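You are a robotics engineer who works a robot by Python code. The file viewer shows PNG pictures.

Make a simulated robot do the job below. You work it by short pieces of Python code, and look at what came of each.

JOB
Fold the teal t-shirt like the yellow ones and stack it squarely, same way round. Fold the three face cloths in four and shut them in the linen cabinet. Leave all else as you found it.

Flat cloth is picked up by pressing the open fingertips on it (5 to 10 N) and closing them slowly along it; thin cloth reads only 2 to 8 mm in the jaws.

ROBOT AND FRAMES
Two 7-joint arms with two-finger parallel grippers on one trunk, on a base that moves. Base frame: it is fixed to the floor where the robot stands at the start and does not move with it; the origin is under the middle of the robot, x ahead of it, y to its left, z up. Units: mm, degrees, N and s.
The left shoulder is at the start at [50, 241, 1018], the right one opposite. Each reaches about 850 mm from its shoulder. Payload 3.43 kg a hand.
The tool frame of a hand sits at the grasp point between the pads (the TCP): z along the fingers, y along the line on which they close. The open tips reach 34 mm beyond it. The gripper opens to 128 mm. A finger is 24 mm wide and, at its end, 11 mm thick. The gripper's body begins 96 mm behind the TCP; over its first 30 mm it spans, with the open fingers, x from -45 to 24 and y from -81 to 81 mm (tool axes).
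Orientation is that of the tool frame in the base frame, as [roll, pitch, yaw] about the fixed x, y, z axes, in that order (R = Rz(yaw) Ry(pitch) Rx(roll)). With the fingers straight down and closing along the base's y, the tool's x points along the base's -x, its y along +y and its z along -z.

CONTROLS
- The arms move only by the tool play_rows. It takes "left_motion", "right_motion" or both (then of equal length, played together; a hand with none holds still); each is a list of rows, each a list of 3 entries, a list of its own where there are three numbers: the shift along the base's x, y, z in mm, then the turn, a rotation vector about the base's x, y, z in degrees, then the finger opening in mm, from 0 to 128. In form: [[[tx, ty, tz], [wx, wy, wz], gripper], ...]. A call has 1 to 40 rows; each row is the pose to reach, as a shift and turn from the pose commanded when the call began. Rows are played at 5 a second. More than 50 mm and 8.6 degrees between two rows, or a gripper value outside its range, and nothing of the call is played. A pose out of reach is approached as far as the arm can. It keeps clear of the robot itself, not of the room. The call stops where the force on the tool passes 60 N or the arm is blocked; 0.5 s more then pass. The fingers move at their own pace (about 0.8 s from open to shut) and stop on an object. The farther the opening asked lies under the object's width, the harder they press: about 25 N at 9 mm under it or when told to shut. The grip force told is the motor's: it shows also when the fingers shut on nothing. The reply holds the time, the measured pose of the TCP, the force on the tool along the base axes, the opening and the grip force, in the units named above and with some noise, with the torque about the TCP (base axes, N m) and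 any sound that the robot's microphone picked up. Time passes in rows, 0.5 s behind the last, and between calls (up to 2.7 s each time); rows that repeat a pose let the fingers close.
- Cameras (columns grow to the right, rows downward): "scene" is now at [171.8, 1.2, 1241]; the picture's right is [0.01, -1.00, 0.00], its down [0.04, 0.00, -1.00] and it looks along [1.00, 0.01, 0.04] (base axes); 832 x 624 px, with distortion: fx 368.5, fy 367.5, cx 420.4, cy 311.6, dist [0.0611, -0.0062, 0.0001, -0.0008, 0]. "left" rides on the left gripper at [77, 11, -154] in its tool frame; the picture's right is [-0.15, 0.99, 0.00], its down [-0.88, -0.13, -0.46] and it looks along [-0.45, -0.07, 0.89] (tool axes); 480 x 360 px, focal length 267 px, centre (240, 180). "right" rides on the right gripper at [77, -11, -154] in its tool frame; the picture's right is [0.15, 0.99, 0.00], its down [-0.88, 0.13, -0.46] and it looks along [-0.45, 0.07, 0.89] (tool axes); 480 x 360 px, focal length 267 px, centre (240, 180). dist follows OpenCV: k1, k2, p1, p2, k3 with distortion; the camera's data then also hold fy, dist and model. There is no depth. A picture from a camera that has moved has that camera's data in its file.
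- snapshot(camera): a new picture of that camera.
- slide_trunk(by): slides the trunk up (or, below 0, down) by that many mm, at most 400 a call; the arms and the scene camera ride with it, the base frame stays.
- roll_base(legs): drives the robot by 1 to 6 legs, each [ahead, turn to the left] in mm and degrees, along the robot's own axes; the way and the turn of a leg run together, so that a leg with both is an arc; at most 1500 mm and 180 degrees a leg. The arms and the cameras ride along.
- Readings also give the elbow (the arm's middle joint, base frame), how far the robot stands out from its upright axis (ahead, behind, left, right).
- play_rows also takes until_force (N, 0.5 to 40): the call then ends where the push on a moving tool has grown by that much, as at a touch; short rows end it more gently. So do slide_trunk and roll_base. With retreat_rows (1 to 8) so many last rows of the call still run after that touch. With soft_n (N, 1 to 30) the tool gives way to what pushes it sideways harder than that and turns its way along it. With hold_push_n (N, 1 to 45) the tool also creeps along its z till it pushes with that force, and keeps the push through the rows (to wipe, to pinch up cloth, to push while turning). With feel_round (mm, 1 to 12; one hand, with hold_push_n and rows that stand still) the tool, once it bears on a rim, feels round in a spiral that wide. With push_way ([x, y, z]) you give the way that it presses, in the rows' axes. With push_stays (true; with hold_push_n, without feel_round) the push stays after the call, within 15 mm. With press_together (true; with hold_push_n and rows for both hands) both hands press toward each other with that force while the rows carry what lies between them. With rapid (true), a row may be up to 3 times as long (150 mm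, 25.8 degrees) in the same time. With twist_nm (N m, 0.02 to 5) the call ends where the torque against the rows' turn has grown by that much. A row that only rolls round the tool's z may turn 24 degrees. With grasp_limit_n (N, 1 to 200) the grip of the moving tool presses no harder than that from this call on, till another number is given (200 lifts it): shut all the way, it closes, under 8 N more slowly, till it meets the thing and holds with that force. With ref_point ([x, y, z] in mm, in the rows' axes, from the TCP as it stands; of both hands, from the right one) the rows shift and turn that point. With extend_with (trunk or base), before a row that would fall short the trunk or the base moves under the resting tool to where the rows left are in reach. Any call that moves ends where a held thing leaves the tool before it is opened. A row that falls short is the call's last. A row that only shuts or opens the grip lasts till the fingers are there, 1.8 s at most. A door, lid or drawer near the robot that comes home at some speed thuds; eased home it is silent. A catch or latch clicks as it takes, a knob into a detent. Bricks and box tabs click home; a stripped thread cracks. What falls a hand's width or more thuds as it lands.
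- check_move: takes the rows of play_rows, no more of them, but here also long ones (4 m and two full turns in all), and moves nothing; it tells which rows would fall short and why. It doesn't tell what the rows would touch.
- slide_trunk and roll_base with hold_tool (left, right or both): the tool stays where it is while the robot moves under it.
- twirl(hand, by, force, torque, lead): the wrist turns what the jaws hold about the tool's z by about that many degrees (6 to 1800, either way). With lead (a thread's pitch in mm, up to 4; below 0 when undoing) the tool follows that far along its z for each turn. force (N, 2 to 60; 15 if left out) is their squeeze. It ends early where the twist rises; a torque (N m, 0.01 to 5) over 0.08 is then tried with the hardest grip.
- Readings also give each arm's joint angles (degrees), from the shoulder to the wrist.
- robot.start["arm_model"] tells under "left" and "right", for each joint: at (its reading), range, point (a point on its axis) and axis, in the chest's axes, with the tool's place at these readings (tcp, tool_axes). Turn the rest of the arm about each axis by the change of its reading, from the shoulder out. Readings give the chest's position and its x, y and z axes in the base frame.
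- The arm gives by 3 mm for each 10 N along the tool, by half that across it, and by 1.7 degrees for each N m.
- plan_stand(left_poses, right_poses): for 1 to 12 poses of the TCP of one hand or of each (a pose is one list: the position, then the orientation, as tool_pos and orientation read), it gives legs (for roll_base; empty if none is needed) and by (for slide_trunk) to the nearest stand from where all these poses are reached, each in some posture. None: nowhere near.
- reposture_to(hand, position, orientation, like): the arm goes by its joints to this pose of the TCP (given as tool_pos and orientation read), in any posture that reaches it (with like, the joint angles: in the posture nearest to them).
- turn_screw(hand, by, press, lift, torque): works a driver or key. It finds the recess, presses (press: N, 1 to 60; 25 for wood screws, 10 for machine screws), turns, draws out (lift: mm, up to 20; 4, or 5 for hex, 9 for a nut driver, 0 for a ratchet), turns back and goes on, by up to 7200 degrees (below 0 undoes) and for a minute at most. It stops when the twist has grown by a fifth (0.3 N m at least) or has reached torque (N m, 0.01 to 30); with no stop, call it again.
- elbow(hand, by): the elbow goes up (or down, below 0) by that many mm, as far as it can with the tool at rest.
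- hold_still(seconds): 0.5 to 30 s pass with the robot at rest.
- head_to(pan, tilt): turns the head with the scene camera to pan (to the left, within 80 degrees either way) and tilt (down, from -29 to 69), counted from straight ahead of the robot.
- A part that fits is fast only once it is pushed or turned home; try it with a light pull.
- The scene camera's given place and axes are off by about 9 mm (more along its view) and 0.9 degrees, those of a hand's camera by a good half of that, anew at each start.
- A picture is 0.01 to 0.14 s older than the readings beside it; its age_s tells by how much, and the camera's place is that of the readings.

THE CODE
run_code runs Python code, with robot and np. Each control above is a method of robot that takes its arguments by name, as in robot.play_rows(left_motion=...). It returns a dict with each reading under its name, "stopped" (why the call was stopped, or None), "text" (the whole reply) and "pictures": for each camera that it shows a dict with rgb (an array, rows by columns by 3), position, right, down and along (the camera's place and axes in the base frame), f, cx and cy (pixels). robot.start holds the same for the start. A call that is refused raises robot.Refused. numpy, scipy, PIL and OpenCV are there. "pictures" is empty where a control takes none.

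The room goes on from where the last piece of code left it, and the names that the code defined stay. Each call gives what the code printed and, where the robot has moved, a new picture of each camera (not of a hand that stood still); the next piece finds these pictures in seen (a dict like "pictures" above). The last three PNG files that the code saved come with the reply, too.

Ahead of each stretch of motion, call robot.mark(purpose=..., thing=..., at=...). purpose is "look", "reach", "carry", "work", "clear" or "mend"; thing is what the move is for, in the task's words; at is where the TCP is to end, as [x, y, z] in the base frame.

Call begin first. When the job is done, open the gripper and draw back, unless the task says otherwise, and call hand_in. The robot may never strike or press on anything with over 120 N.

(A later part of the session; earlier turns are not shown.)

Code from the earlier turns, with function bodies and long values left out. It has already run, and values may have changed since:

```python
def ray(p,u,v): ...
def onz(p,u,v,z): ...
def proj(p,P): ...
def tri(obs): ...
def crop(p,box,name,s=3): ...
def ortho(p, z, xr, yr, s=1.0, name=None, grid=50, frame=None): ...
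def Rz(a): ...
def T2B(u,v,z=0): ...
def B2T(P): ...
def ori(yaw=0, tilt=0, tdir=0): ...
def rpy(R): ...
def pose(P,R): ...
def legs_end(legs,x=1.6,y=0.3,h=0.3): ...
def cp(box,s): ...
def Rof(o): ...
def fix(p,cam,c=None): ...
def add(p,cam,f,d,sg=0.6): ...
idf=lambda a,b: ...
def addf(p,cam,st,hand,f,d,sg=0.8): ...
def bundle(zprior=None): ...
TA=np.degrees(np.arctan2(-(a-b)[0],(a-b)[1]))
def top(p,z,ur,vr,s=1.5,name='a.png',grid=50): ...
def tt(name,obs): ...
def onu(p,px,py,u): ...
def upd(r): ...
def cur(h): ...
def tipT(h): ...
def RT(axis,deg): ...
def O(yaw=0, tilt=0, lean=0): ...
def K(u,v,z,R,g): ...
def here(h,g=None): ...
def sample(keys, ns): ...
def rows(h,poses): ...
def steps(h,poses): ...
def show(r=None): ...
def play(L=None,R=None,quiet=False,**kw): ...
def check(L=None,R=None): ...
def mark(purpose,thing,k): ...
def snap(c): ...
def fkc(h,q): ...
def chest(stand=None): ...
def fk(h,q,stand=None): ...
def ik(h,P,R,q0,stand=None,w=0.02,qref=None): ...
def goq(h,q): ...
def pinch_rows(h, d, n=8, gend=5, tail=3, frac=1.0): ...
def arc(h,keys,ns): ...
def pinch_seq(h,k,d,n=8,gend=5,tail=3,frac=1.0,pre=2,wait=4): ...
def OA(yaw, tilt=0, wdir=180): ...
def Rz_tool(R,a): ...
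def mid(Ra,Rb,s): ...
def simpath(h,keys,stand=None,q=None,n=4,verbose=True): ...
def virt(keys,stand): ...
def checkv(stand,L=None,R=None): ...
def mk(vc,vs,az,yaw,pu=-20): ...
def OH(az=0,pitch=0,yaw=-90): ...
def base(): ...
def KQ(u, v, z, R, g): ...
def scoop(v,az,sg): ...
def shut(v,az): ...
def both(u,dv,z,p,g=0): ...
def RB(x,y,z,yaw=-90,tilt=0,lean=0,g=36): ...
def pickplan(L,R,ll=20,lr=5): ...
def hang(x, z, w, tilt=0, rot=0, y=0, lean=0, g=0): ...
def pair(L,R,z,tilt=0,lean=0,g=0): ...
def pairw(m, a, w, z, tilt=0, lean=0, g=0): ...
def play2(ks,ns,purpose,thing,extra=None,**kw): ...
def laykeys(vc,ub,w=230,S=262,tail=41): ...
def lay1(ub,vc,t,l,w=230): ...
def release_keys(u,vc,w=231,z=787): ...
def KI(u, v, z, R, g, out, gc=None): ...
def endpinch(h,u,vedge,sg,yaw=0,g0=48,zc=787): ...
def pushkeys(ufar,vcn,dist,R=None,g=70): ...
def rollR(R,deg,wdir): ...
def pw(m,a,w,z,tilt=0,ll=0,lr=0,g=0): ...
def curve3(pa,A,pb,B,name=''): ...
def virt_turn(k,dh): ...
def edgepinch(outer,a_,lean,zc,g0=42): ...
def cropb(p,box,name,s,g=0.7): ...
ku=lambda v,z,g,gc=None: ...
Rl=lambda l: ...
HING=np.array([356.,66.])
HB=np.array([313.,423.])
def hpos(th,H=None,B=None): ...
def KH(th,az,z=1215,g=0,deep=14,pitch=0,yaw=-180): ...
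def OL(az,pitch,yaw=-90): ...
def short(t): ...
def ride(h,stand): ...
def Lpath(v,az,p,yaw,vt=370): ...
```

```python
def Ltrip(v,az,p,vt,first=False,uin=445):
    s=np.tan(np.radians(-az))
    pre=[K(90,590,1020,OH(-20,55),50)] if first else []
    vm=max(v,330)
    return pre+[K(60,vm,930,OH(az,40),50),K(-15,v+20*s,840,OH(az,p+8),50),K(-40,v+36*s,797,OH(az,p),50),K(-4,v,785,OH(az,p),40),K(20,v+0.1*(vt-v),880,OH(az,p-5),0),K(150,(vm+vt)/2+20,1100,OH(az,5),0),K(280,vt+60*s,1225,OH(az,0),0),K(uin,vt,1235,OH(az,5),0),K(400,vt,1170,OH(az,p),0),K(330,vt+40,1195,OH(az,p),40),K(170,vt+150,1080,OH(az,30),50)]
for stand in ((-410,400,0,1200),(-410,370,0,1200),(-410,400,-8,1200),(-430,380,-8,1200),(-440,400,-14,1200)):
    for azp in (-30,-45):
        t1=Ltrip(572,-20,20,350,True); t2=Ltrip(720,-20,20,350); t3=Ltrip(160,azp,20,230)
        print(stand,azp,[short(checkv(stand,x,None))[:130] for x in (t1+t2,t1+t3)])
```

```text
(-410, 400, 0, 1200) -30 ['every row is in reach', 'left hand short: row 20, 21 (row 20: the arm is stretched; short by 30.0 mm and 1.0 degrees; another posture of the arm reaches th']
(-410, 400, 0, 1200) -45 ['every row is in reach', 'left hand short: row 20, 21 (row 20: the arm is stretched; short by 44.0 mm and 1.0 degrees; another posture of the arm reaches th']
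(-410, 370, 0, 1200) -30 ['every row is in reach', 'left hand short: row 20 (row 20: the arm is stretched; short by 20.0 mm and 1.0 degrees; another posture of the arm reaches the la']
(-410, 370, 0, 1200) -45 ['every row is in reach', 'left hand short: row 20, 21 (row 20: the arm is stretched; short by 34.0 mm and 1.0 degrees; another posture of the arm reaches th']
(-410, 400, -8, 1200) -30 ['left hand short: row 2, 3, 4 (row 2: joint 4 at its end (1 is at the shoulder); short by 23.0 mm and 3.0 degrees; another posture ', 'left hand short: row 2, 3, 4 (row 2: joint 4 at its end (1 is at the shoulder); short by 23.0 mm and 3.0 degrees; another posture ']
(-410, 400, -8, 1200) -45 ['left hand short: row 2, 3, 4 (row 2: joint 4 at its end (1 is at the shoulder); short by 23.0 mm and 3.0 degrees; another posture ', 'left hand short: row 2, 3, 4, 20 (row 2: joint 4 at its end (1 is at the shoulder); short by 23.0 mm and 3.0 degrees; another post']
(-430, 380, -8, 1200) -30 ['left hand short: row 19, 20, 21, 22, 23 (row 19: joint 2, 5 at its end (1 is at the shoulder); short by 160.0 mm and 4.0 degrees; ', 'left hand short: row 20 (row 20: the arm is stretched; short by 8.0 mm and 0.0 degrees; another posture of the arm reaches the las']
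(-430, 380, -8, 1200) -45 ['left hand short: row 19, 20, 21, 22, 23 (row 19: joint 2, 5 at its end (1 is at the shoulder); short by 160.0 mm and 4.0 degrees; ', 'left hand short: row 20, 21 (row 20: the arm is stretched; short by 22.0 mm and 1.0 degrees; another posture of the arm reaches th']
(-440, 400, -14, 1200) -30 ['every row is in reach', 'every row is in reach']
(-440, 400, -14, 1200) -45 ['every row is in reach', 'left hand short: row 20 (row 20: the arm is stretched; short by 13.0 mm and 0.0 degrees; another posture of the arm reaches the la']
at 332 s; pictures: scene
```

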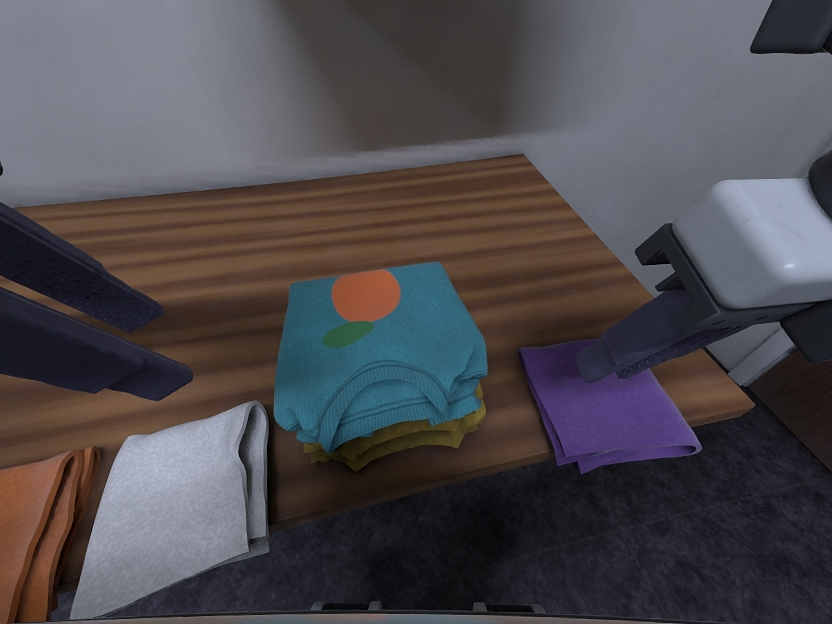

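```python
u_,v_,h_=base()
for legs in ([[-180,0]],[[-195,0]],[[-185,-6]],[[-180,8]],[[-90,25],[-105,-24]]):
    x,y,hh=legs_end(legs,u_,v_,h_); stand=(x,y,hh,1200)
    t1=Ltrip(572,-20,20,350,True); t2=Ltrip(720,-20,20,350)
    kr=[K(60,250,1130,OL(10,35,-180),50),KH(0,10,g=50,deep=-50),KH(0,10)]+[KH(t,10+45*t/85) for t in (22,45,68,85)]
    print(legs,np.round(stand),'door',short(checkv(stand,None,kr))[:150])
    for x in (t1+t2,t1+Ltrip(160,-30,20,330),t1+Ltrip(160,-30,20,230)): print('    ',short(checkv(stand,x,None))[:150])
```

```text
[[-180, 0]] [-424.  460.  -14. 1200.] door right hand short: row 2, 3, 4, 5, 6, 7 (row 2: joint 5 at its end (1 is at the shoulder); short by 40.0 mm and 5.0 degrees; another posture of the arm
     left hand short: row 2, 3, 4, 5, 6, 7, 18 (row 2: joint 4 at its end (1 is at the shoulder); short by 52.0 mm and 8.0 degrees; another posture of the 
     left hand short: row 2, 3, 4, 5, 6, 7 (row 2: joint 4 at its end (1 is at the shoulder); short by 52.0 mm and 8.0 degrees; another posture of the arm 
     left hand short: row 2, 3, 4, 5, 6, 7, 20 (row 2: joint 4 at its end (1 is at the shoulder); short by 52.0 mm and 8.0 degrees; another posture of the 
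[[-195, 0]] [-438.  464.  -14. 1200.] door right hand short: row 2, 3, 4, 5, 6, 7 (row 2: joint 5 at its end (1 is at the shoulder); short by 32.0 mm and 5.0 degrees; another posture of the arm
     left hand short: row 3 (row 3: joint 4 at its end (1 is at the shoulder); short by 123.0 mm and 12.0 degrees; another posture of the arm reaches the l
     left hand short: row 3 (row 3: joint 4 at its end (1 is at the shoulder); short by 123.0 mm and 12.0 degrees; another posture of the arm reaches the l
     left hand short: row 3, 20, 21 (row 3: joint 4 at its end (1 is at the shoulder); short by 123.0 mm and 12.0 degrees; another posture of the arm reach
[[-185, -6]] [-426.  471.  -20. 1200.] door right hand short: row 2, 3, 4, 5, 6, 7 (row 2: joint 5 at its end (1 is at the shoulder); short by 49.0 mm and 7.0 degrees; another posture of the arm
     left hand short: row 1, 2, 3, 4, 5, 6, 7, 8, 13, 14, 15, 16, 17, 18, 19 (row 1: joint 4 at its end (1 is at the shoulder); short by 120.0 mm and 18.0 
     left hand short: row 1, 2, 3, 4, 5, 6, 7, 8 (row 1: joint 4 at its end (1 is at the shoulder); short by 120.0 mm and 18.0 degrees; another posture of 
     left hand short: row 1, 2, 3, 4, 5, 6, 7, 8 (row 1: joint 4 at its end (1 is at the shoulder); short by 120.0 mm and 18.0 degrees; another posture of 
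[[-180, 8]] [-426.  448.   -6. 1200.] door right hand short: row 4, 5, 6, 7 (row 4: joint 3, 5 at its end (1 is at the shoulder); short by 136.0 mm and 12.0 degrees; another posture of the arm 
     every row is in reach
     every row is in reach
     left hand short: row 20, 21 (row 20: the arm is stretched; short by 42.0 mm and 1.0 degrees; another posture of the arm reaches the last pose)
[[-90, 25], [-105, -24]] [-442.  421.  -13. 1200.] door right hand short: row 4, 5, 6, 7 (row 4: the arm would meet the robot's body; short by 122.0 mm and 11.0 degrees; another posture of the arm reaches t
     every row is in reach
     every row is in reach
     left hand short: row 20 (row 20: the arm is stretched; short by 17.0 mm and 1.0 degrees; another posture of the arm reaches the last pose)
at 332 s; pictures: scene
```

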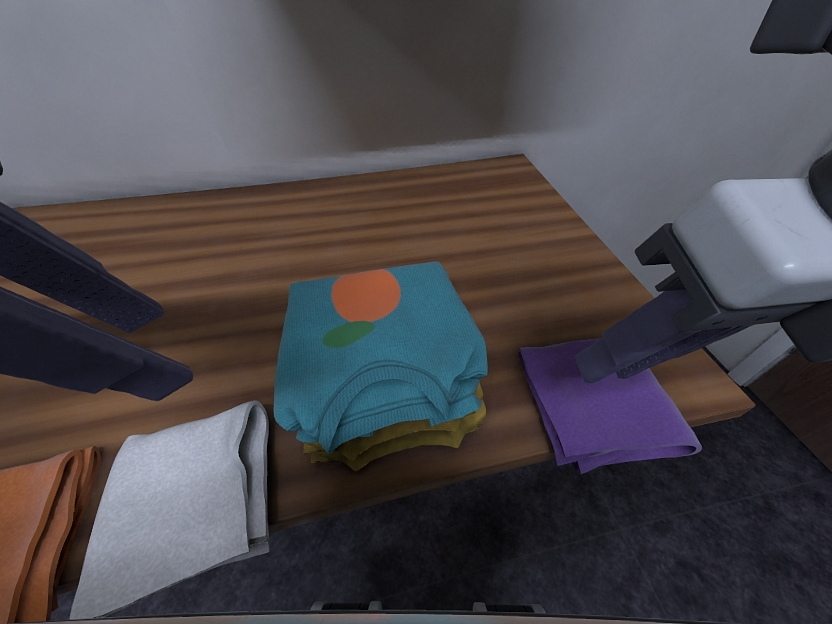

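```python
for legs in ([[-180,8]],[[-80,32],[-110,-28]]):
    x,y,hh=legs_end(legs,u_,v_,h_); stand=(x,y,hh,1200); print(np.round(stand))
    for p,a0,a1 in ((20,15,60),(30,15,60),(30,0,75),(30,25,60),(40,10,70)):
        kr=[K(100,270,1160,OL(10,50,-180),50),KH(0,a0,g=50,deep=-50,pitch=p),KH(0,a0,pitch=p)]+[KH(t,a0+(a1-a0)*t/85,pitch=p) for t in (22,45,68,85,68,45,22,0)]
        print(p,a0,a1,'door',short(checkv(stand,None,kr))[:150])
    t1=Ltrip(572,-20,20,350,True); t2=Ltrip(720,-20,20,350)
    for x in (t1+t2,t1+Ltrip(160,-30,20,330),t1+Ltrip(160,-30,20,220)): print('    ',short(checkv(stand,x,None))[:150])
simpath('right',kr[:7],stand)
```

```text
[-426.  448.   -6. 1200.]
20 15 60 door every row is in reach
30 15 60 door every row is in reach
30 0 75 door every row is in reach
30 25 60 door every row is in reach
40 10 70 door every row is in reach
     every row is in reach
     every row is in reach
     left hand short: row 20, 21 (row 20: the arm is stretched; short by 48.0 mm and 1.0 degrees; another posture of the arm reaches the last pose)
[-436.  406.  -10. 1200.]
20 15 60 door every row is in reach
30 15 60 door every row is in reach
30 0 75 door right hand short: row 3, 11 (row 3: the arm would meet the robot's body; short by 22.0 mm and 0.0 degrees; the last pose is in reach with the trunk mo
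30 25 60 door every row is in reach
40 10 70 door right hand short: row 3, 11 (row 3: the arm would meet the robot's body; short by 49.0 mm and 0.0 degrees; the last pose is in reach with the trunk mo
     every row is in reach
     every row is in reach
     left hand short: row 20 (row 20: the arm is stretched; short by 20.0 mm and 1.0 degrees; another posture of the arm reaches the last pose)
right [  78.  266. 1186.] [ 136.   28. -113.  105.  -85.   57.   59.] 0.0 elb [-249.   -1. 1396.] wr [ -71.  240. 1367.]
right [ 250.  412. 1269.] [ 122.  -13. -106.   39.  -80.   58.   36.] 0.0 elb [-161.  202. 1353.] wr [  72.  380. 1421.]
right [ 298.  420. 1228.] [109. -22. -90.  18. -97.  57.  25.] 8.6 elb [-145.  248. 1293.] wr [ 111.  383. 1374.]
right [ 169.  374. 1228.] [113.  15. -89.  81. -98.  59.  39.] 0.0 elb [-162.   54. 1321.] wr [   6.  296. 1380.]
right [  62.  278. 1228.] [110.  43. -81. 106. -83.  59.  18.] 0.0 elb [-241.  -73. 1285.] wr [ -73.  157. 1380.]
right [   1.  147. 1228.] [102.  64. -72. 102. -57.  71. -24.] 0.0 elb [-329. -132. 1238.] wr [ -95.   -6. 1380.]
right [  -9.   40. 1228.] [100.  65. -69.  80. -47.  92. -52.] 0.0 elb [-332. -134. 1232.] wr [ -70. -130. 1380.]
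at 332 s; pictures: scene
```

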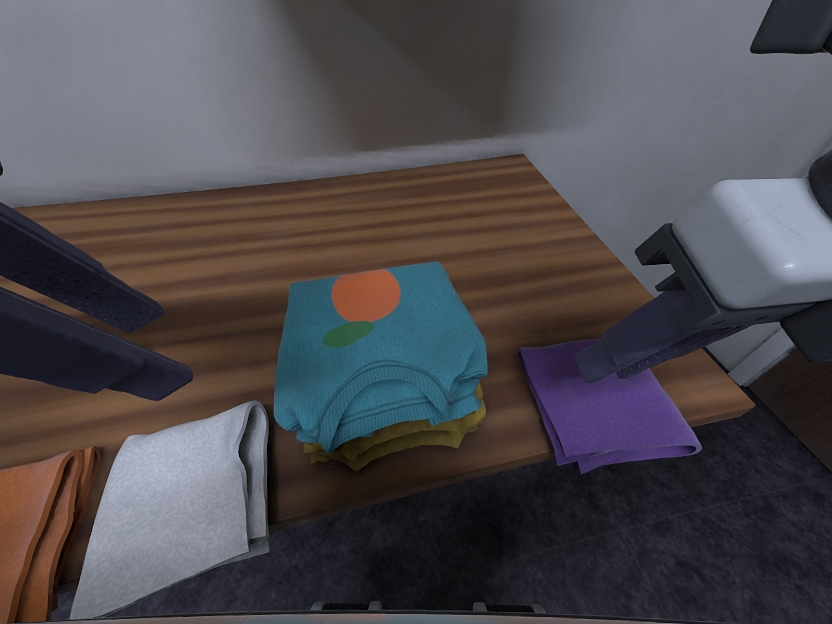

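```python
mark('reach','linen cabinet',KH(0,20,pitch=22))
r=upd(robot.roll_base(legs=[[-178,8]]))
r=upd(robot.slide_trunk(by=182)); r=upd(robot.head_to(pan=0,tilt=33)); show()
S=snap('scene'); crop(S,(380,20,640,220),'/tmp/a.png',4)
```

```text
t 337.8 stopped None base [-424.  447.] -6.1 chest z 1200.0
left tip [-119.1  594.1 1131.7] z [ 0.28 -0.09 -0.96] y [0.85 0.5  0.2 ] open 44.9 grip 0.0 F [-0.5  0.4  0.8] elb [-163.  907. 1307.] q [121.8, 55.4, -70.5, 138.9, 120.7, -99.8, 34.5]
right tip [-124.3  275.4 1071.8] z [ 0.24  0.17 -0.96] y [ 0.13 -0.98 -0.14] open 19.9 grip 0.0 F [-1.1 -0.7 -2.2] elb [-299.  -48. 1357.] q [143.8, 53.2, -112.9, 139.4, -63.7, 69.0, 67.0]
at 338 s; pictures: scene, right, left, a.png
```

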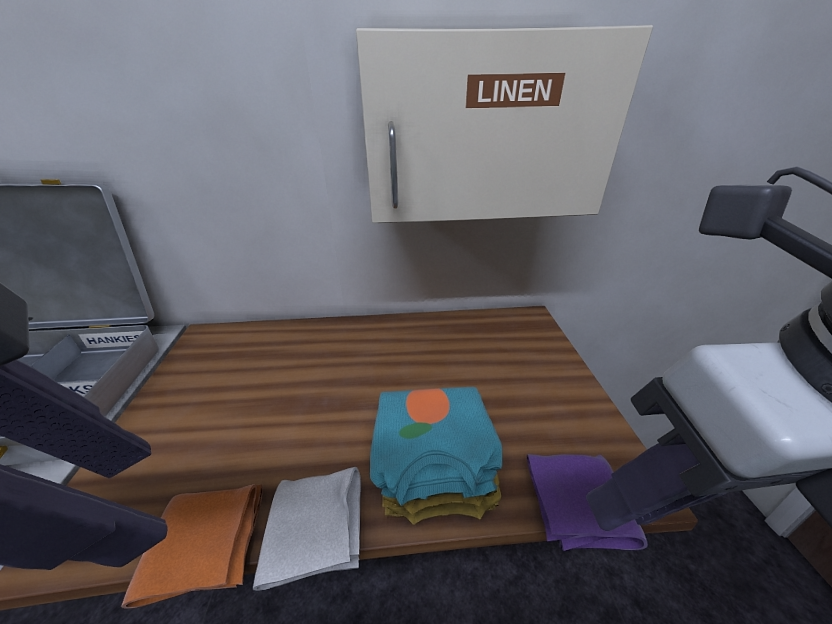

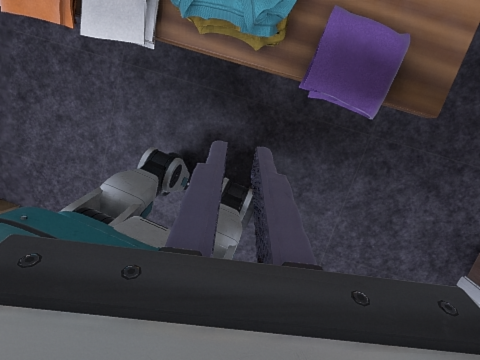

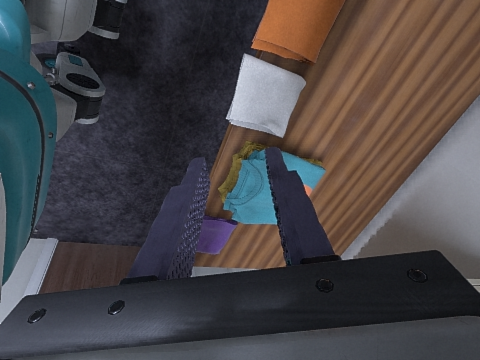

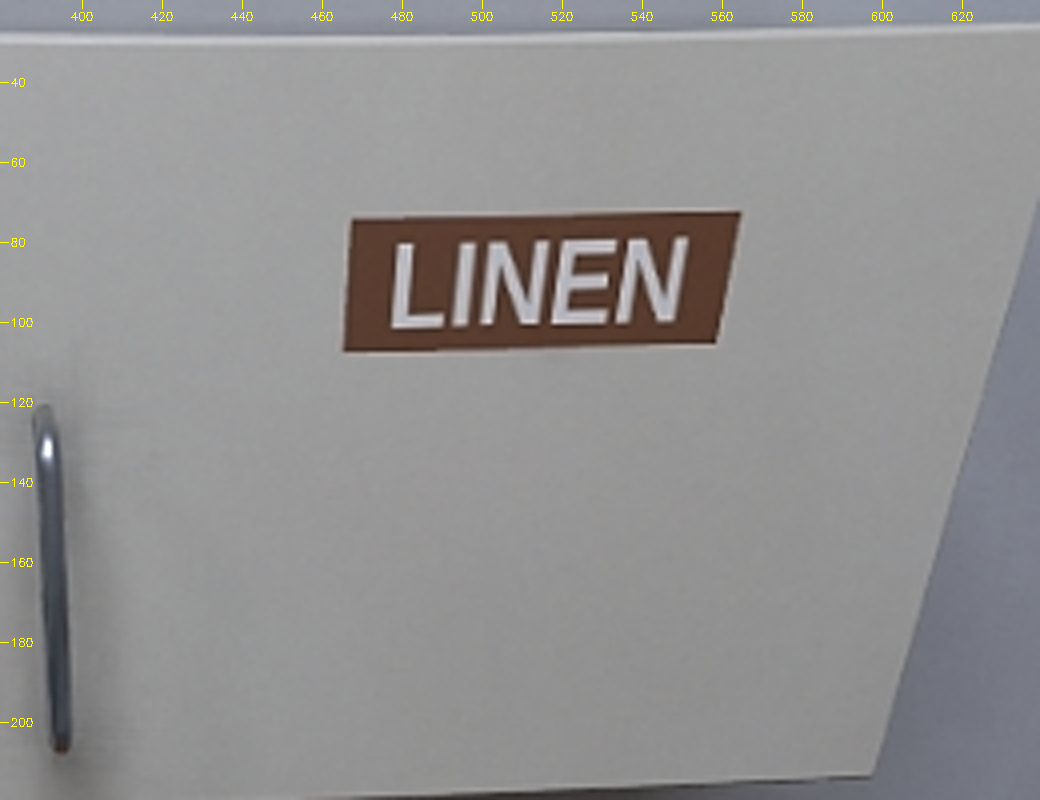

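```python
for n,P in (('door TL',(351,463,1390)),('door BL',(351,463,1134)),('door TR',(351,64,1390)),('door BR',(351,64,1134)),('bar top',(313,423,1283)),('bar bot',(313,423,1170)),('table NR',(0,0,779)),('table FR',(588,0,779)),('table FL',(588,964,779))):
    print(n,proj(S,T2B(*P)).round(1))
pk=KH(0,20,z=1222,g=46,deep=-55,pitch=22)
sR=arc('right',[K(100,290,1165,OL(12,50,-180),40),pk],[7,6])
sL=arc('left',[K(90,590,1020,OH(-20,55),50),K(60,580,930,OH(-20,40),50),K(-15,585,850,OH(-20,28),50)],[7,3,3])
c=check(L=sL,R=sR); print(steps('left',sL),steps('right',sR))
simpath('left',sL[::3]); simpath('right',sR[::3])
```

```text
door TL [[352.   23.3]]
door BL [[369.5 220. ]]
door TR [[651.8  20.4]]
door BR [[596.4 210.8]]
bar top [[389.1 123.5]]
bar bot [[392.9 205.3]]
table NR [[694.6 517.2]]
table FR [[543.5 305.1]]
table FL [[187.1 325.2]]
every row is in reach
(np.float64(53.03384077313117), np.float64(5.8766819506153904)) (np.float64(36.97035692744511), np.float64(4.849744509264359))
left [ -76.  599. 1156.] [116.  58. -73. 136. 110. -98.  22.] 0.0 elb [-161.  914. 1286.] wr [-153.  627. 1377.]
left [  34.  601. 1110.] [104.  63. -80. 129.  86. -83.  -7.] 0.0 elb [-166.  929. 1241.] wr [ -73.  653. 1314.]
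left [  72.  602. 1046.] [ 92.  70. -87. 130.  70. -62. -24.] 0.0 elb [-192.  949. 1206.] wr [ -56.  682. 1228.]
left [ 36. 592. 951.] [ 69.  72. -96. 142.  14. -54.   1.] 0.0 elb [-210.  956. 1157.] wr [-134.  672. 1093.]
left [-43. 597. 865.] [  41.   68. -108.  138.  -44.  -64.   23.] 0.4 elb [-234.  950. 1095.] wr [-239.  677.  969.]
right [-100.  265. 1117.] [ 143.   53. -113.  135.  -67.   69.   64.] 0.0 elb [-297.  -46. 1358.] wr [-170.  226. 1339.]
right [  -9.  267. 1155.] [ 141.   47. -114.  124.  -76.   66.   58.] 0.0 elb [-274.  -26. 1372.] wr [-120.  232. 1360.]
right [  79.  285. 1191.] [ 138.   38. -114.  112.  -86.   60.   57.] 0.0 elb [-241.    7. 1385.] wr [ -70.  254. 1372.]
right [ 160.  325. 1224.] [ 133.   31. -114.  102.  -99.   47.   59.] 0.0 elb [-207.   34. 1380.] wr [ -23.  271. 1363.]
right [ 235.  395. 1255.] [ 125.   20. -112.   88. -118.   37.   69.] 0.0 elb [-160.   88. 1364.] wr [  30.  320. 1344.]
at 338 s; pictures: scene
```

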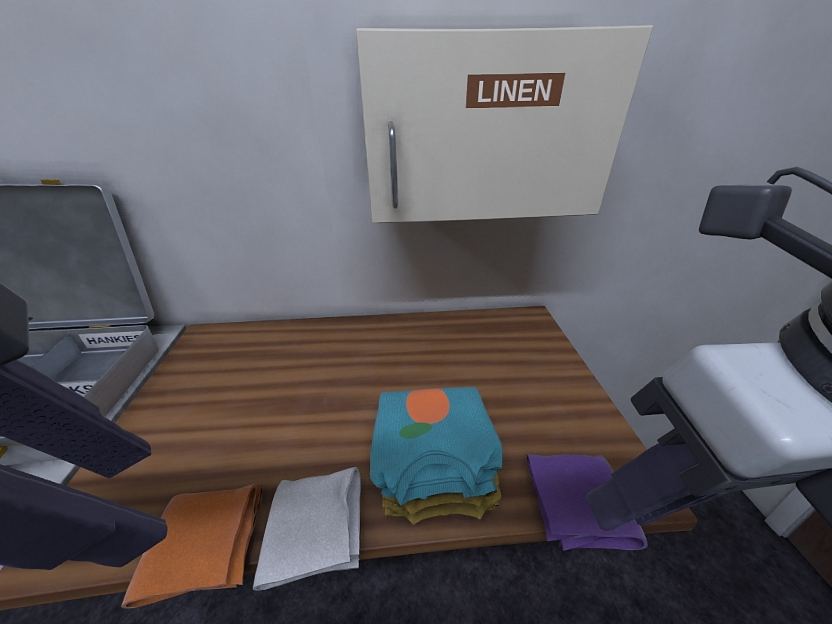

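```python
sR=arc('right',[K(100,290,1165,OL(12,50,-180),40),pk],[7,7])
sL=arc('left',[K(55,592,1035,OH(-20,60),50),K(50,585,930,OH(-20,44),50),K(-15,585,850,OH(-20,29),50)],[7,4,3])
c=check(L=sL,R=sR); print(steps('left',sL),steps('right',sR))
if 'short' not in c['text']:
    mark('reach','linen cabinet door handle',sR[-1]); play(L=sL,R=sR)
    S2=snap('scene'); Rr=snap('right'); Ll=snap('left'); crop(Rr,(140,0,380,260),'/tmp/a.png',3.5); crop(S,(350,100,430,230),'/tmp/b.png',7)
```

```text
every row is in reach
(np.float64(42.675096116922795), np.float64(5.472281471261422)) (np.float64(36.42687336974723), np.float64(4.156923865083734))
t 342.1 stopped None base [-424.  447.] -6.1 chest z 1201.1
left tip [-14.6 585.2 850.3] z [ 0.82 -0.35 -0.46] y [0.49 0.   0.87] open 48.9 grip 0.0 F [1.4 3.  2.6] elb [-236.  952. 1098.] q [40.8, 68.5, -106.3, 138.5, -42.2, -62.7, 22.1]
right tip [ 266.   404.9 1242.7] z [ 0.87  0.32 -0.38] y [ 0.34 -0.94 -0.  ] open 46.9 grip 0.0 F [ 0.9 -0.4 -1.8] elb [-159.   86. 1362.] q [124.2, 20.0, -111.0, 87.6, -117.1, 36.6, 67.8]
left joints allow a turn about the tool's z of: [210.0, -160.0]
right joints allow a turn about the tool's z of: [160.0, -280.0]
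at 342 s; pictures: scene, right, left, a.png, b.png
```

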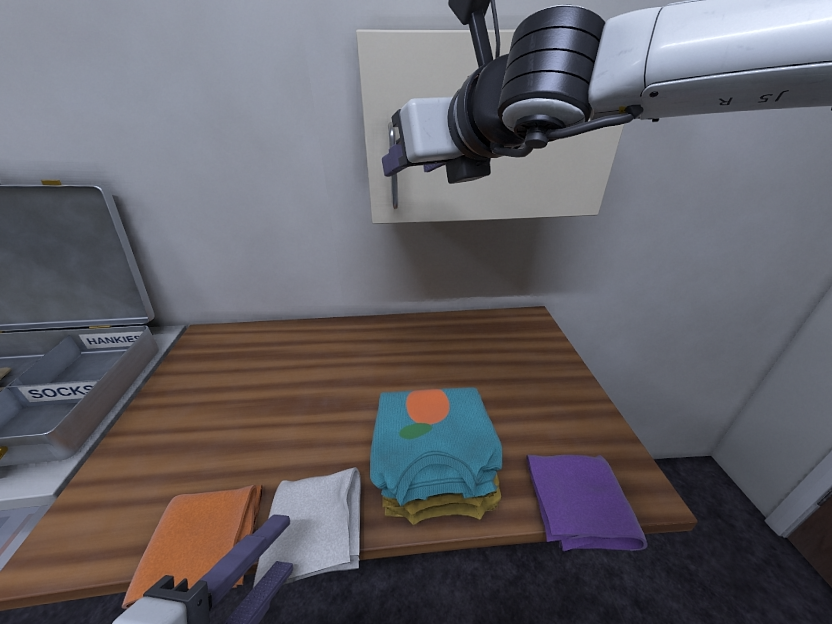

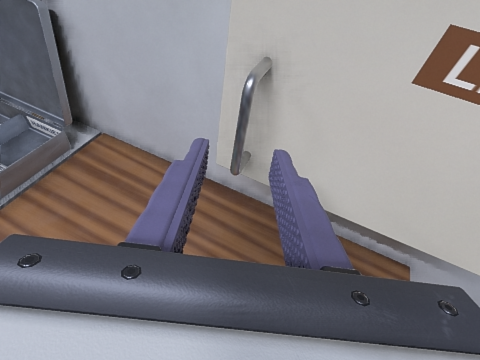

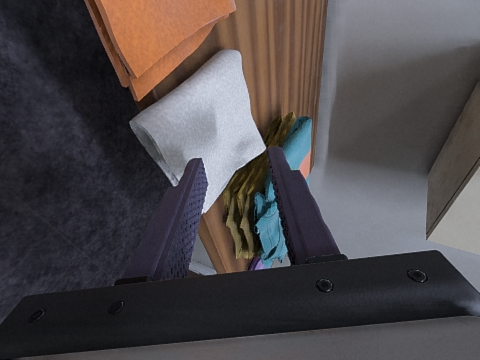

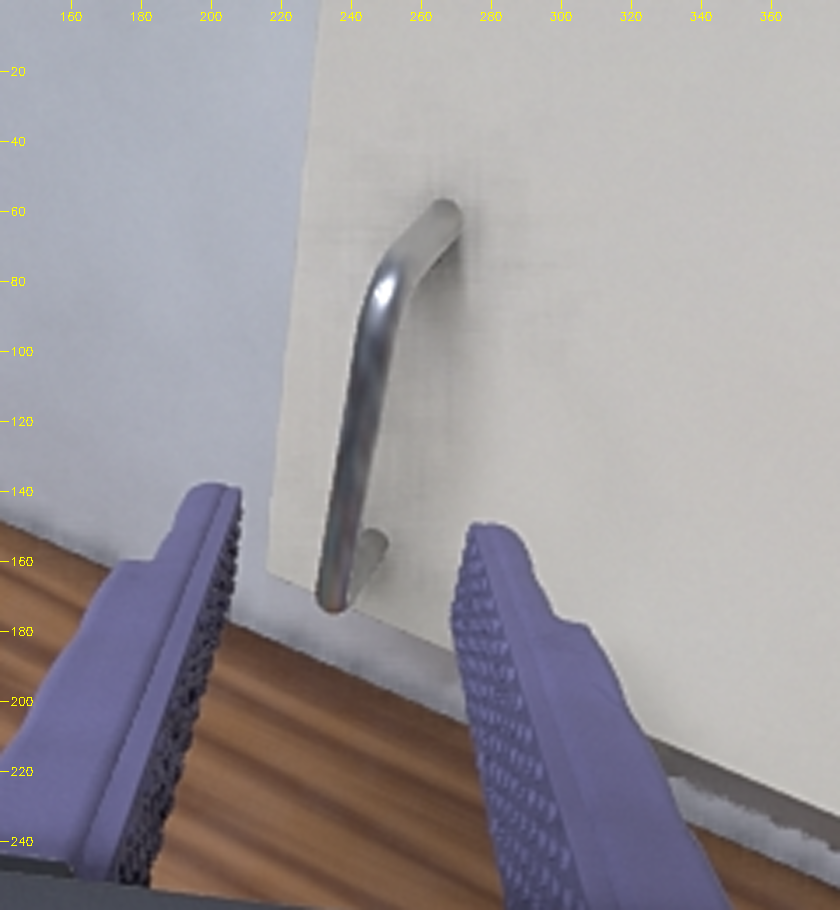

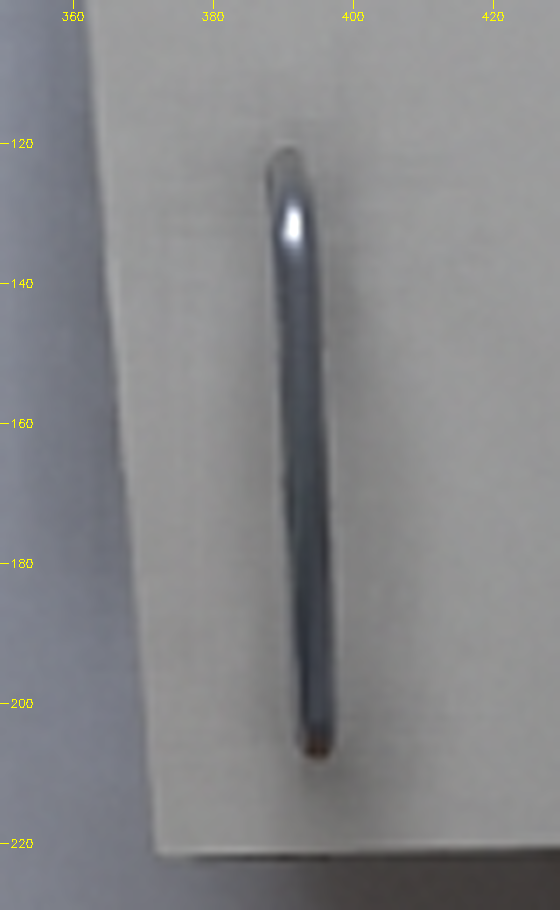

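```python
tt('top foot',[(S,390.5,123.3),(Rr,267,60.5)])
tt('bar bottom',[(S,395,205.5),(Rr,234.8,171)])
tt('door BL',[(S,372,221.5),(Rr,216,162.5)])
tt('label TL',[(S,467.8,74.5),(Rr,451,25)]); tt('label BL',[(S,465.5,107),(Rr,412,83)])
curve3(S,[(392.3,150),(393.3,170),(394.3,190)],Rr,[(248,90),(243.5,115),(238.5,145),(235.5,166)],'bar')
def onu(p,x,y,u):
    o,w=ray(p,x,y); o=B2T(o); w=Rz(-TA)@w; return o+w*(u-o[0])/w[0]
for px in ((358,29),(372,221.5),(652,26.5),(598,213.5)): print(onu(S,*px,355).round(0))
```

```text
top foot [ 347.6  421.3 1280. ] [1.6, 1.6]
bar bottom [ 316.4  422.1 1169.6] [2.6, 2.6]
door BL [ 350.9  460.6 1132.2] [1.9, 1.9]
label TL [ 353.7  309.9 1336.3] [1.6, 1.6]
label BL [ 349.7  311.1 1297.8] [1.5, 1.5]
bar (392.3, 150) [ 302.3  420.5 1251.5] [0.1, 0.1]
bar (393.3, 170) [ 301.8  420.4 1224.9] [0.0, 0.0]
bar (394.3, 190) [ 302.4  420.1 1196.4] [0.0, 0.0]
[ 355.  456. 1385.]
[ 355.  459. 1130.]
[ 355.   59. 1384.]
[ 355.   57. 1127.]
at 342 s; pictures: none, as the robot has not moved
```

```python
HING=np.array([360.,63.]); HB=np.array([311.,421.3])
kg=KH(0,20,z=1222,g=36,deep=17,pitch=22)
seq=arc('right',[kg],[3])+[(kg[0],kg[1],0)]*2
sw=[KH(t,20+38*t/82,z=1222,deep=17,pitch=22) for t in np.linspace(0,82,8)[1:]]
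c=check(R=seq+sw); print(steps('right',seq))
if 'short' not in c['text']:
    mark('reach','linen cabinet door handle',kg); play(R=seq)
    Rr=snap('right'); crop(Rr,(140,0,380,260),'/tmp/a.png',3.5)
```

```text
every row is in reach
(np.float64(23.05394912624189), np.float64(0.09013860329068211))
t 344.0 stopped None base [-424.  447.] -6.1 chest z 1199.9
left tip [-14.7 585.  850.3] z [ 0.82 -0.35 -0.46] y [0.49 0.   0.87] open 48.9 grip 0.1 F [1.3 2.9 0.8] elb [-236.  952. 1097.] q [40.9, 68.6, -106.3, 138.8, -42.0, -62.7, 21.9]
right tip [ 325.4  426.4 1215.9] z [ 0.87  0.32 -0.37] y [ 0.34 -0.94 -0.  ] open 9.8 grip 24.8 F [0.7 1.2 0.5] elb [-127.  133. 1334.] q [117.3, 10.6, -112.3, 70.8, -115.3, 31.0, 62.8]
right joints allow a turn about the tool's z of: [160.0, -260.0]
at 344 s; pictures: scene, right, a.png
```

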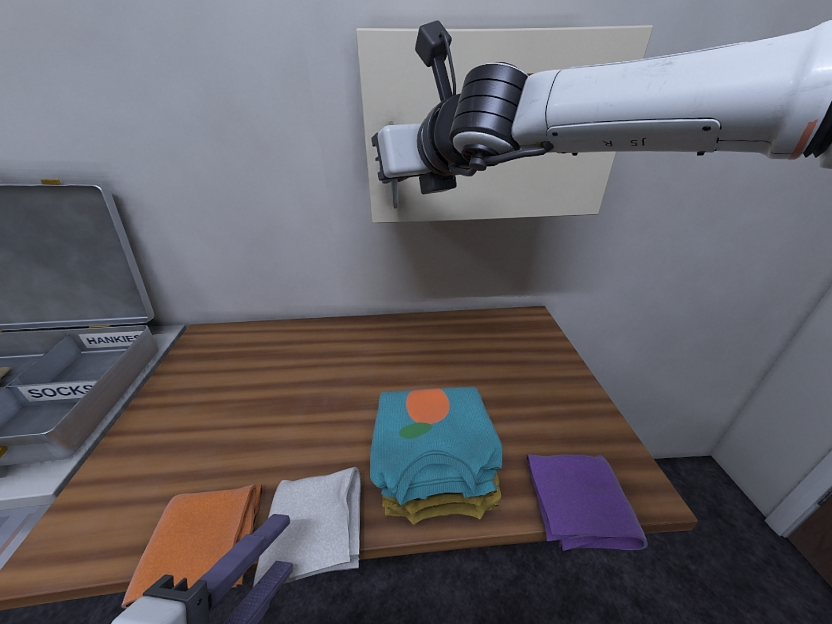

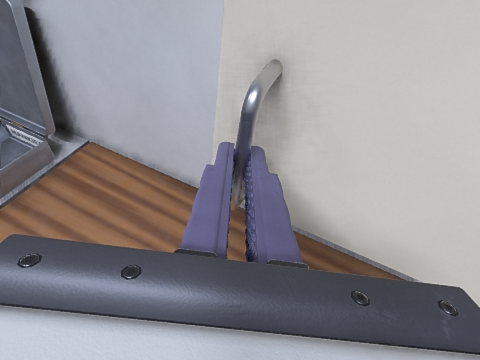

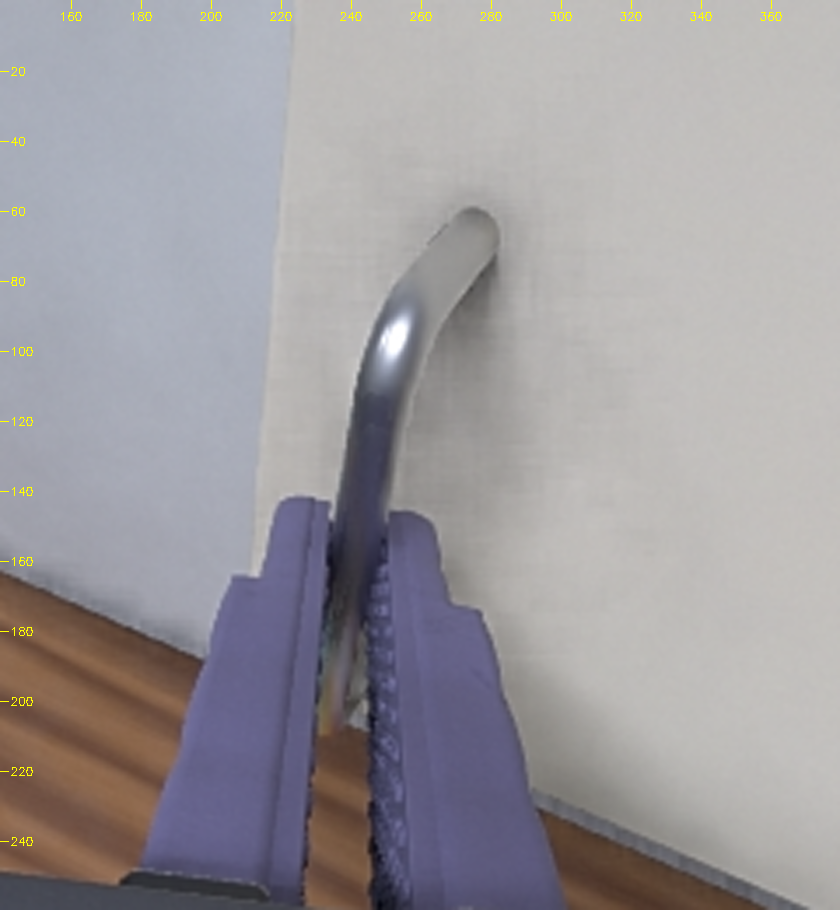

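```python
ths=[1,2.5,5,8.5,12.5,17,22,27,32,37,42,47,52,57,62,67,71.5,75.5,79,81,82]
seq=[KH(t,20+38*t/82,z=1222,deep=17,pitch=22) for t in ths]
print(steps('right',seq))
mark('work','linen cabinet door',seq[-1]); r=play(R=seq,soft_n=8)
print('planned tip',B2T(seq[-1][0]+seq[-1][1]@[0,0,34]).round(1))
S=snap('scene'); Rr=snap('right'); crop(S,(330,0,760,260),'/tmp/a.png',2.4)
```

```text
(np.float64(31.79691608599745), np.float64(2.31707317073172))
t 348.7 stopped None base [-424.  447.] -6.1 chest z 1200.0
left tip [-15.2 585.2 850.7] z [ 0.82 -0.35 -0.45] y [0.48 0.   0.88] open 48.9 grip 0.0 F [1.3 2.8 0.8] elb [-236.  952. 1097.] q [40.9, 68.6, -106.3, 138.7, -42.0, -62.7, 21.9]
right tip [  -6.4   80.4 1216.3] z [ 0.54  0.75 -0.38] y [ 0.81 -0.58  0.  ] open 9.8 grip 25.3 F [-5.1  3.3  1.2] elb [-427. -108. 1199.] q [124.2, 93.1, -100.6, 99.7, -35.3, 69.0, -52.0]
right joints allow a turn about the tool's z of: [220.0, -120.0]
planned tip [   6.7   77.7 1215.6]
at 349 s; pictures: scene, right, a.png
```

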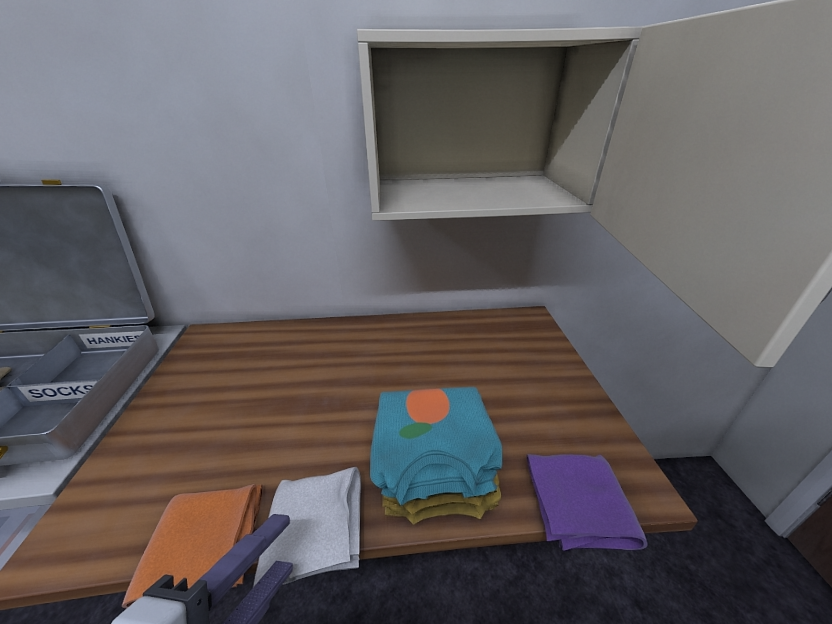

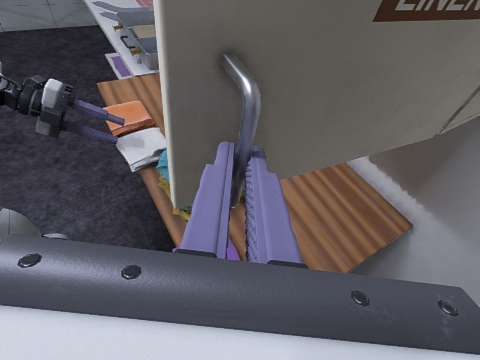

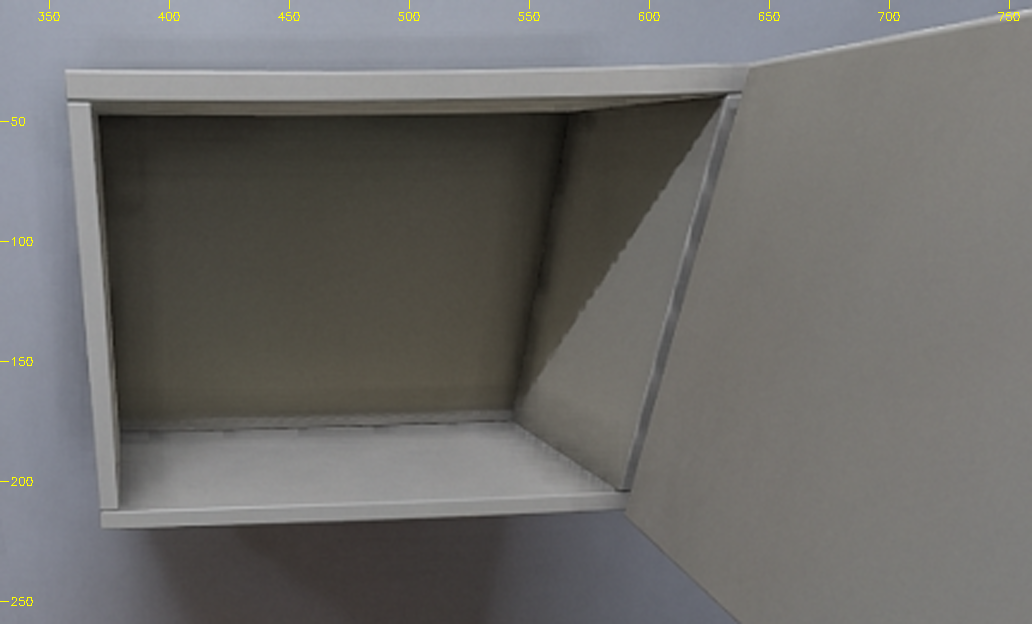

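```python
for n,px in (('shelf front L top',(379,211.5)),('front L bottom',(372,219.5)),('shelf front R top',(586,204)),('ceiling L',(367.5,42)),('ceiling R',(632,39))):
    print(n,[onu(S,*px,u).round(0) for u in (366,372)])
for n,px in (('back L',(380,179.5)),('back R',(543.5,175))): print(n,[B2T(onz(S,*px,z)).round(0) for z in (1146,1150)])
print('door corner',B2T(onz(S,755,365,1131)).round(0),B2T(onz(S,773,366,1131)).round(0))
Ll=snap('left')
top(S,788,(-70,140),(470,820),s=3,name='/tmp/a.png',grid=20); crop(Ll,(80,0,320,230),'/tmp/b.png',4); crop(S,(110,460,380,620),'/tmp/c.png',4)
```

```text
shelf front L top [array([ 366.,  446., 1143.]), array([ 372.,  447., 1141.])]
front L bottom [array([ 366.,  459., 1130.]), array([ 372.,  460., 1128.])]
shelf front R top [array([ 366.,   78., 1142.]), array([ 372.,   74., 1140.])]
ceiling L [array([ 366.,  446., 1373.]), array([ 372.,  446., 1373.])]
ceiling R [array([ 366.,   75., 1372.]), array([ 372.,   72., 1373.])]
back L [array([ 566.,  443., 1146.]), array([ 550.,  443., 1150.])]
back R [array([ 560.,   82., 1146.]), array([ 544.,   89., 1150.])]
door corner [ -44.  124. 1131.] [ -46.  111. 1131.]
at 349 s; pictures: a.png, b.png, c.png
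```

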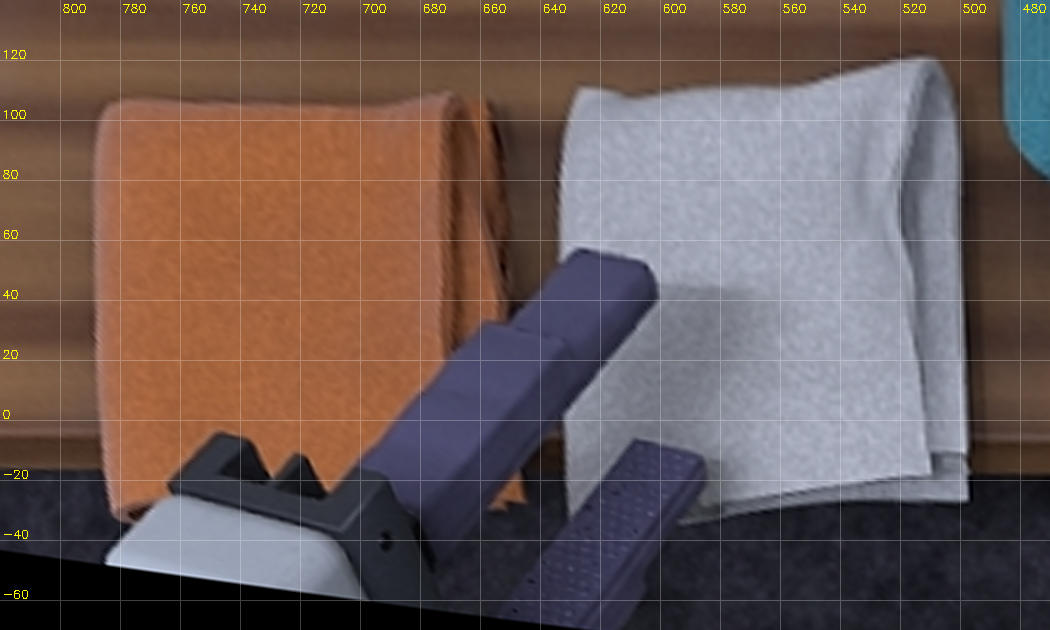

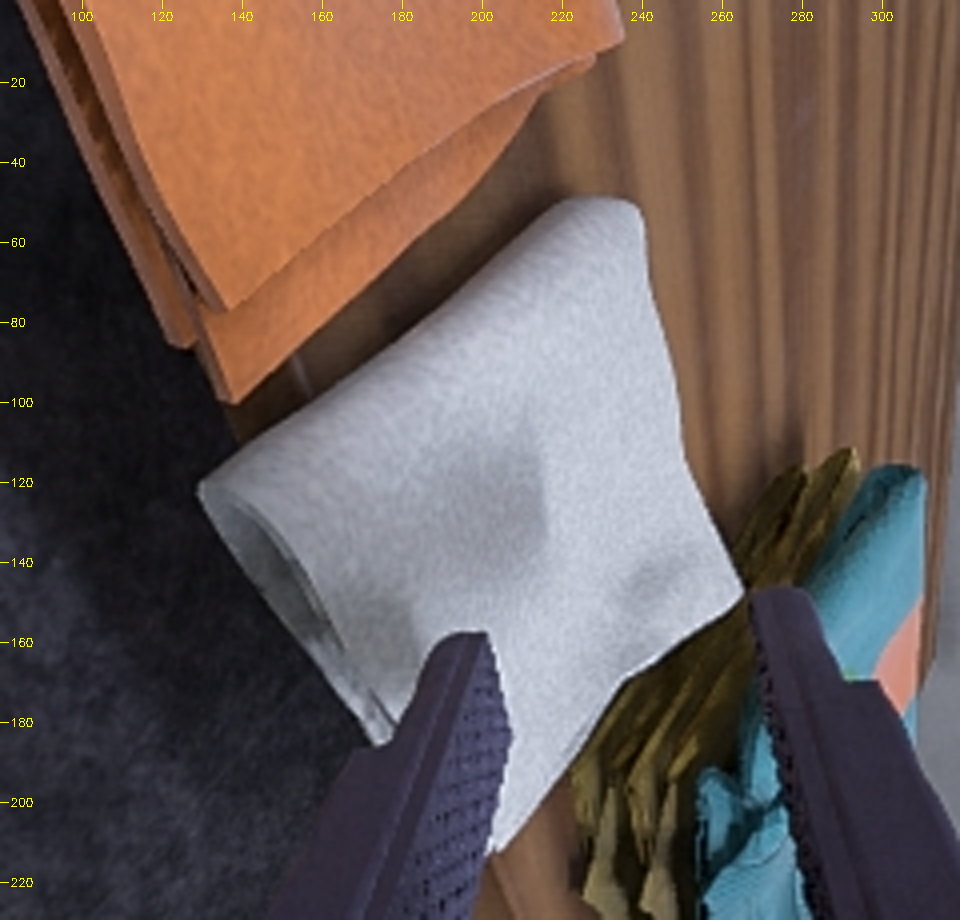

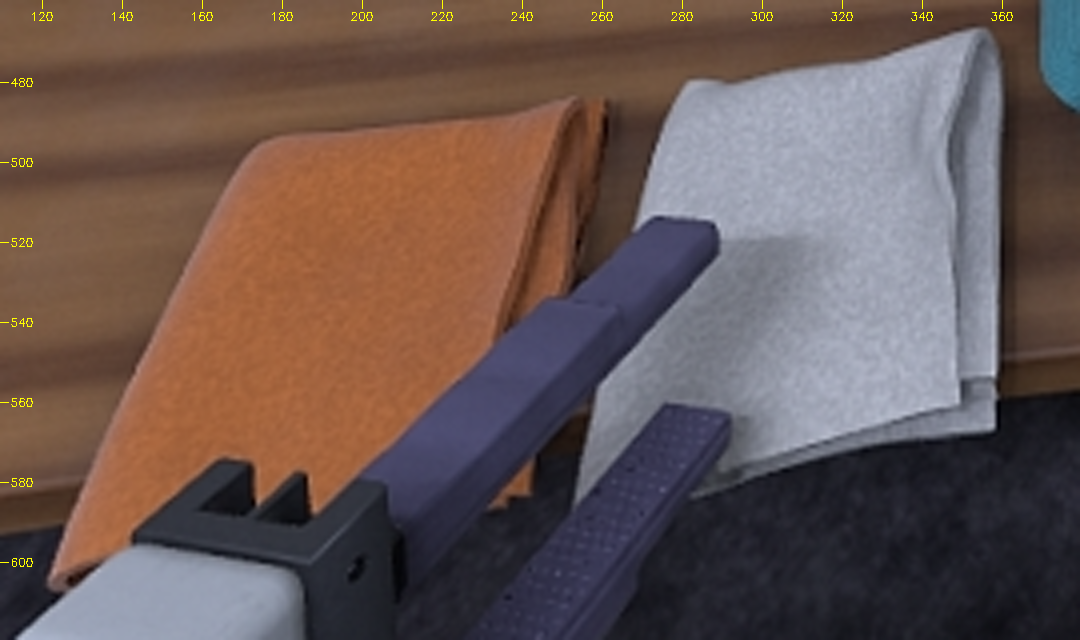

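```python
def edgegrip(v,az,p=30,ztop=795,drag=True):
    R=OH(az,p); sp,cp_=np.sin(np.radians(p)),np.cos(np.radians(p)); s=np.tan(np.radians(-az)); lead=12*abs(np.sin(np.radians(az)))*cp_+2
    app=[KQ(-47,v+40*s,800,R,48),KQ(-41,v+34*s,768,R,48),KQ(-lead-0.5,v,ztop+3.5-48*cp_,R,48)]
    seq=[]; gp=48
    for g in (44,38,32,26,20,12,0,0):
        ge=max(0.4*gp+0.6*g,13); k=KQ(-lead-0.5,v,ztop+(0 if ge>20 else (20-ge)*0.3)-ge*cp_,R,ge); seq.append((k[0],k[1],g)); gp=g
    return app,seq
app,cl=edgegrip(572,-20)
seq=arc('left',app,[2,1,2])+cl
lift=[K(5,570,850,OH(-20,22),0),K(45,555,930,OH(-20,10),0),K(150,480,1100,OH(-20,3),0),K(250,370,1240,OH(-20,0),0)]
c=check(L=seq+lift); print(steps('left',seq))
if 'short' not in c['text']:
    mark('reach','white face cloth',seq[-1]); play(L=seq)
    S=snap('scene'); Ll=snap('left'); crop(Ll,(100,20,380,250),'/tmp/b.png',3.5); crop(S,(200,450,400,620),'/tmp/c.png',5)
```

```text
every row is in reach
(np.float64(32.63079949881008), np.float64(0.5420574254299746))
t 352.5 stopped None base [-424.  447.] -6.1 chest z 1200.1
left tip [ -1.9 571.8 790.8] z [ 0.81 -0.34 -0.47] y [ 0.5  -0.    0.87] open 10.5 grip 24.2 F [1.1 2.9 1.3] elb [-217.  927. 1063.] q [39.0, 59.8, -106.8, 126.7, -43.3, -62.1, 26.4]
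right tip [  -6.4   80.3 1216.4] z [ 0.54  0.75 -0.38] y [ 0.81 -0.58  0.01] open 9.8 grip 25.3 F [-5.   3.   1.2] elb [-427. -108. 1199.] q [124.2, 93.1, -100.6, 99.8, -35.4, 68.9, -52.0]
left joints allow a turn about the tool's z of: [220.0, -280.0]
at 353 s; pictures: scene, left, b.png, c.png
```

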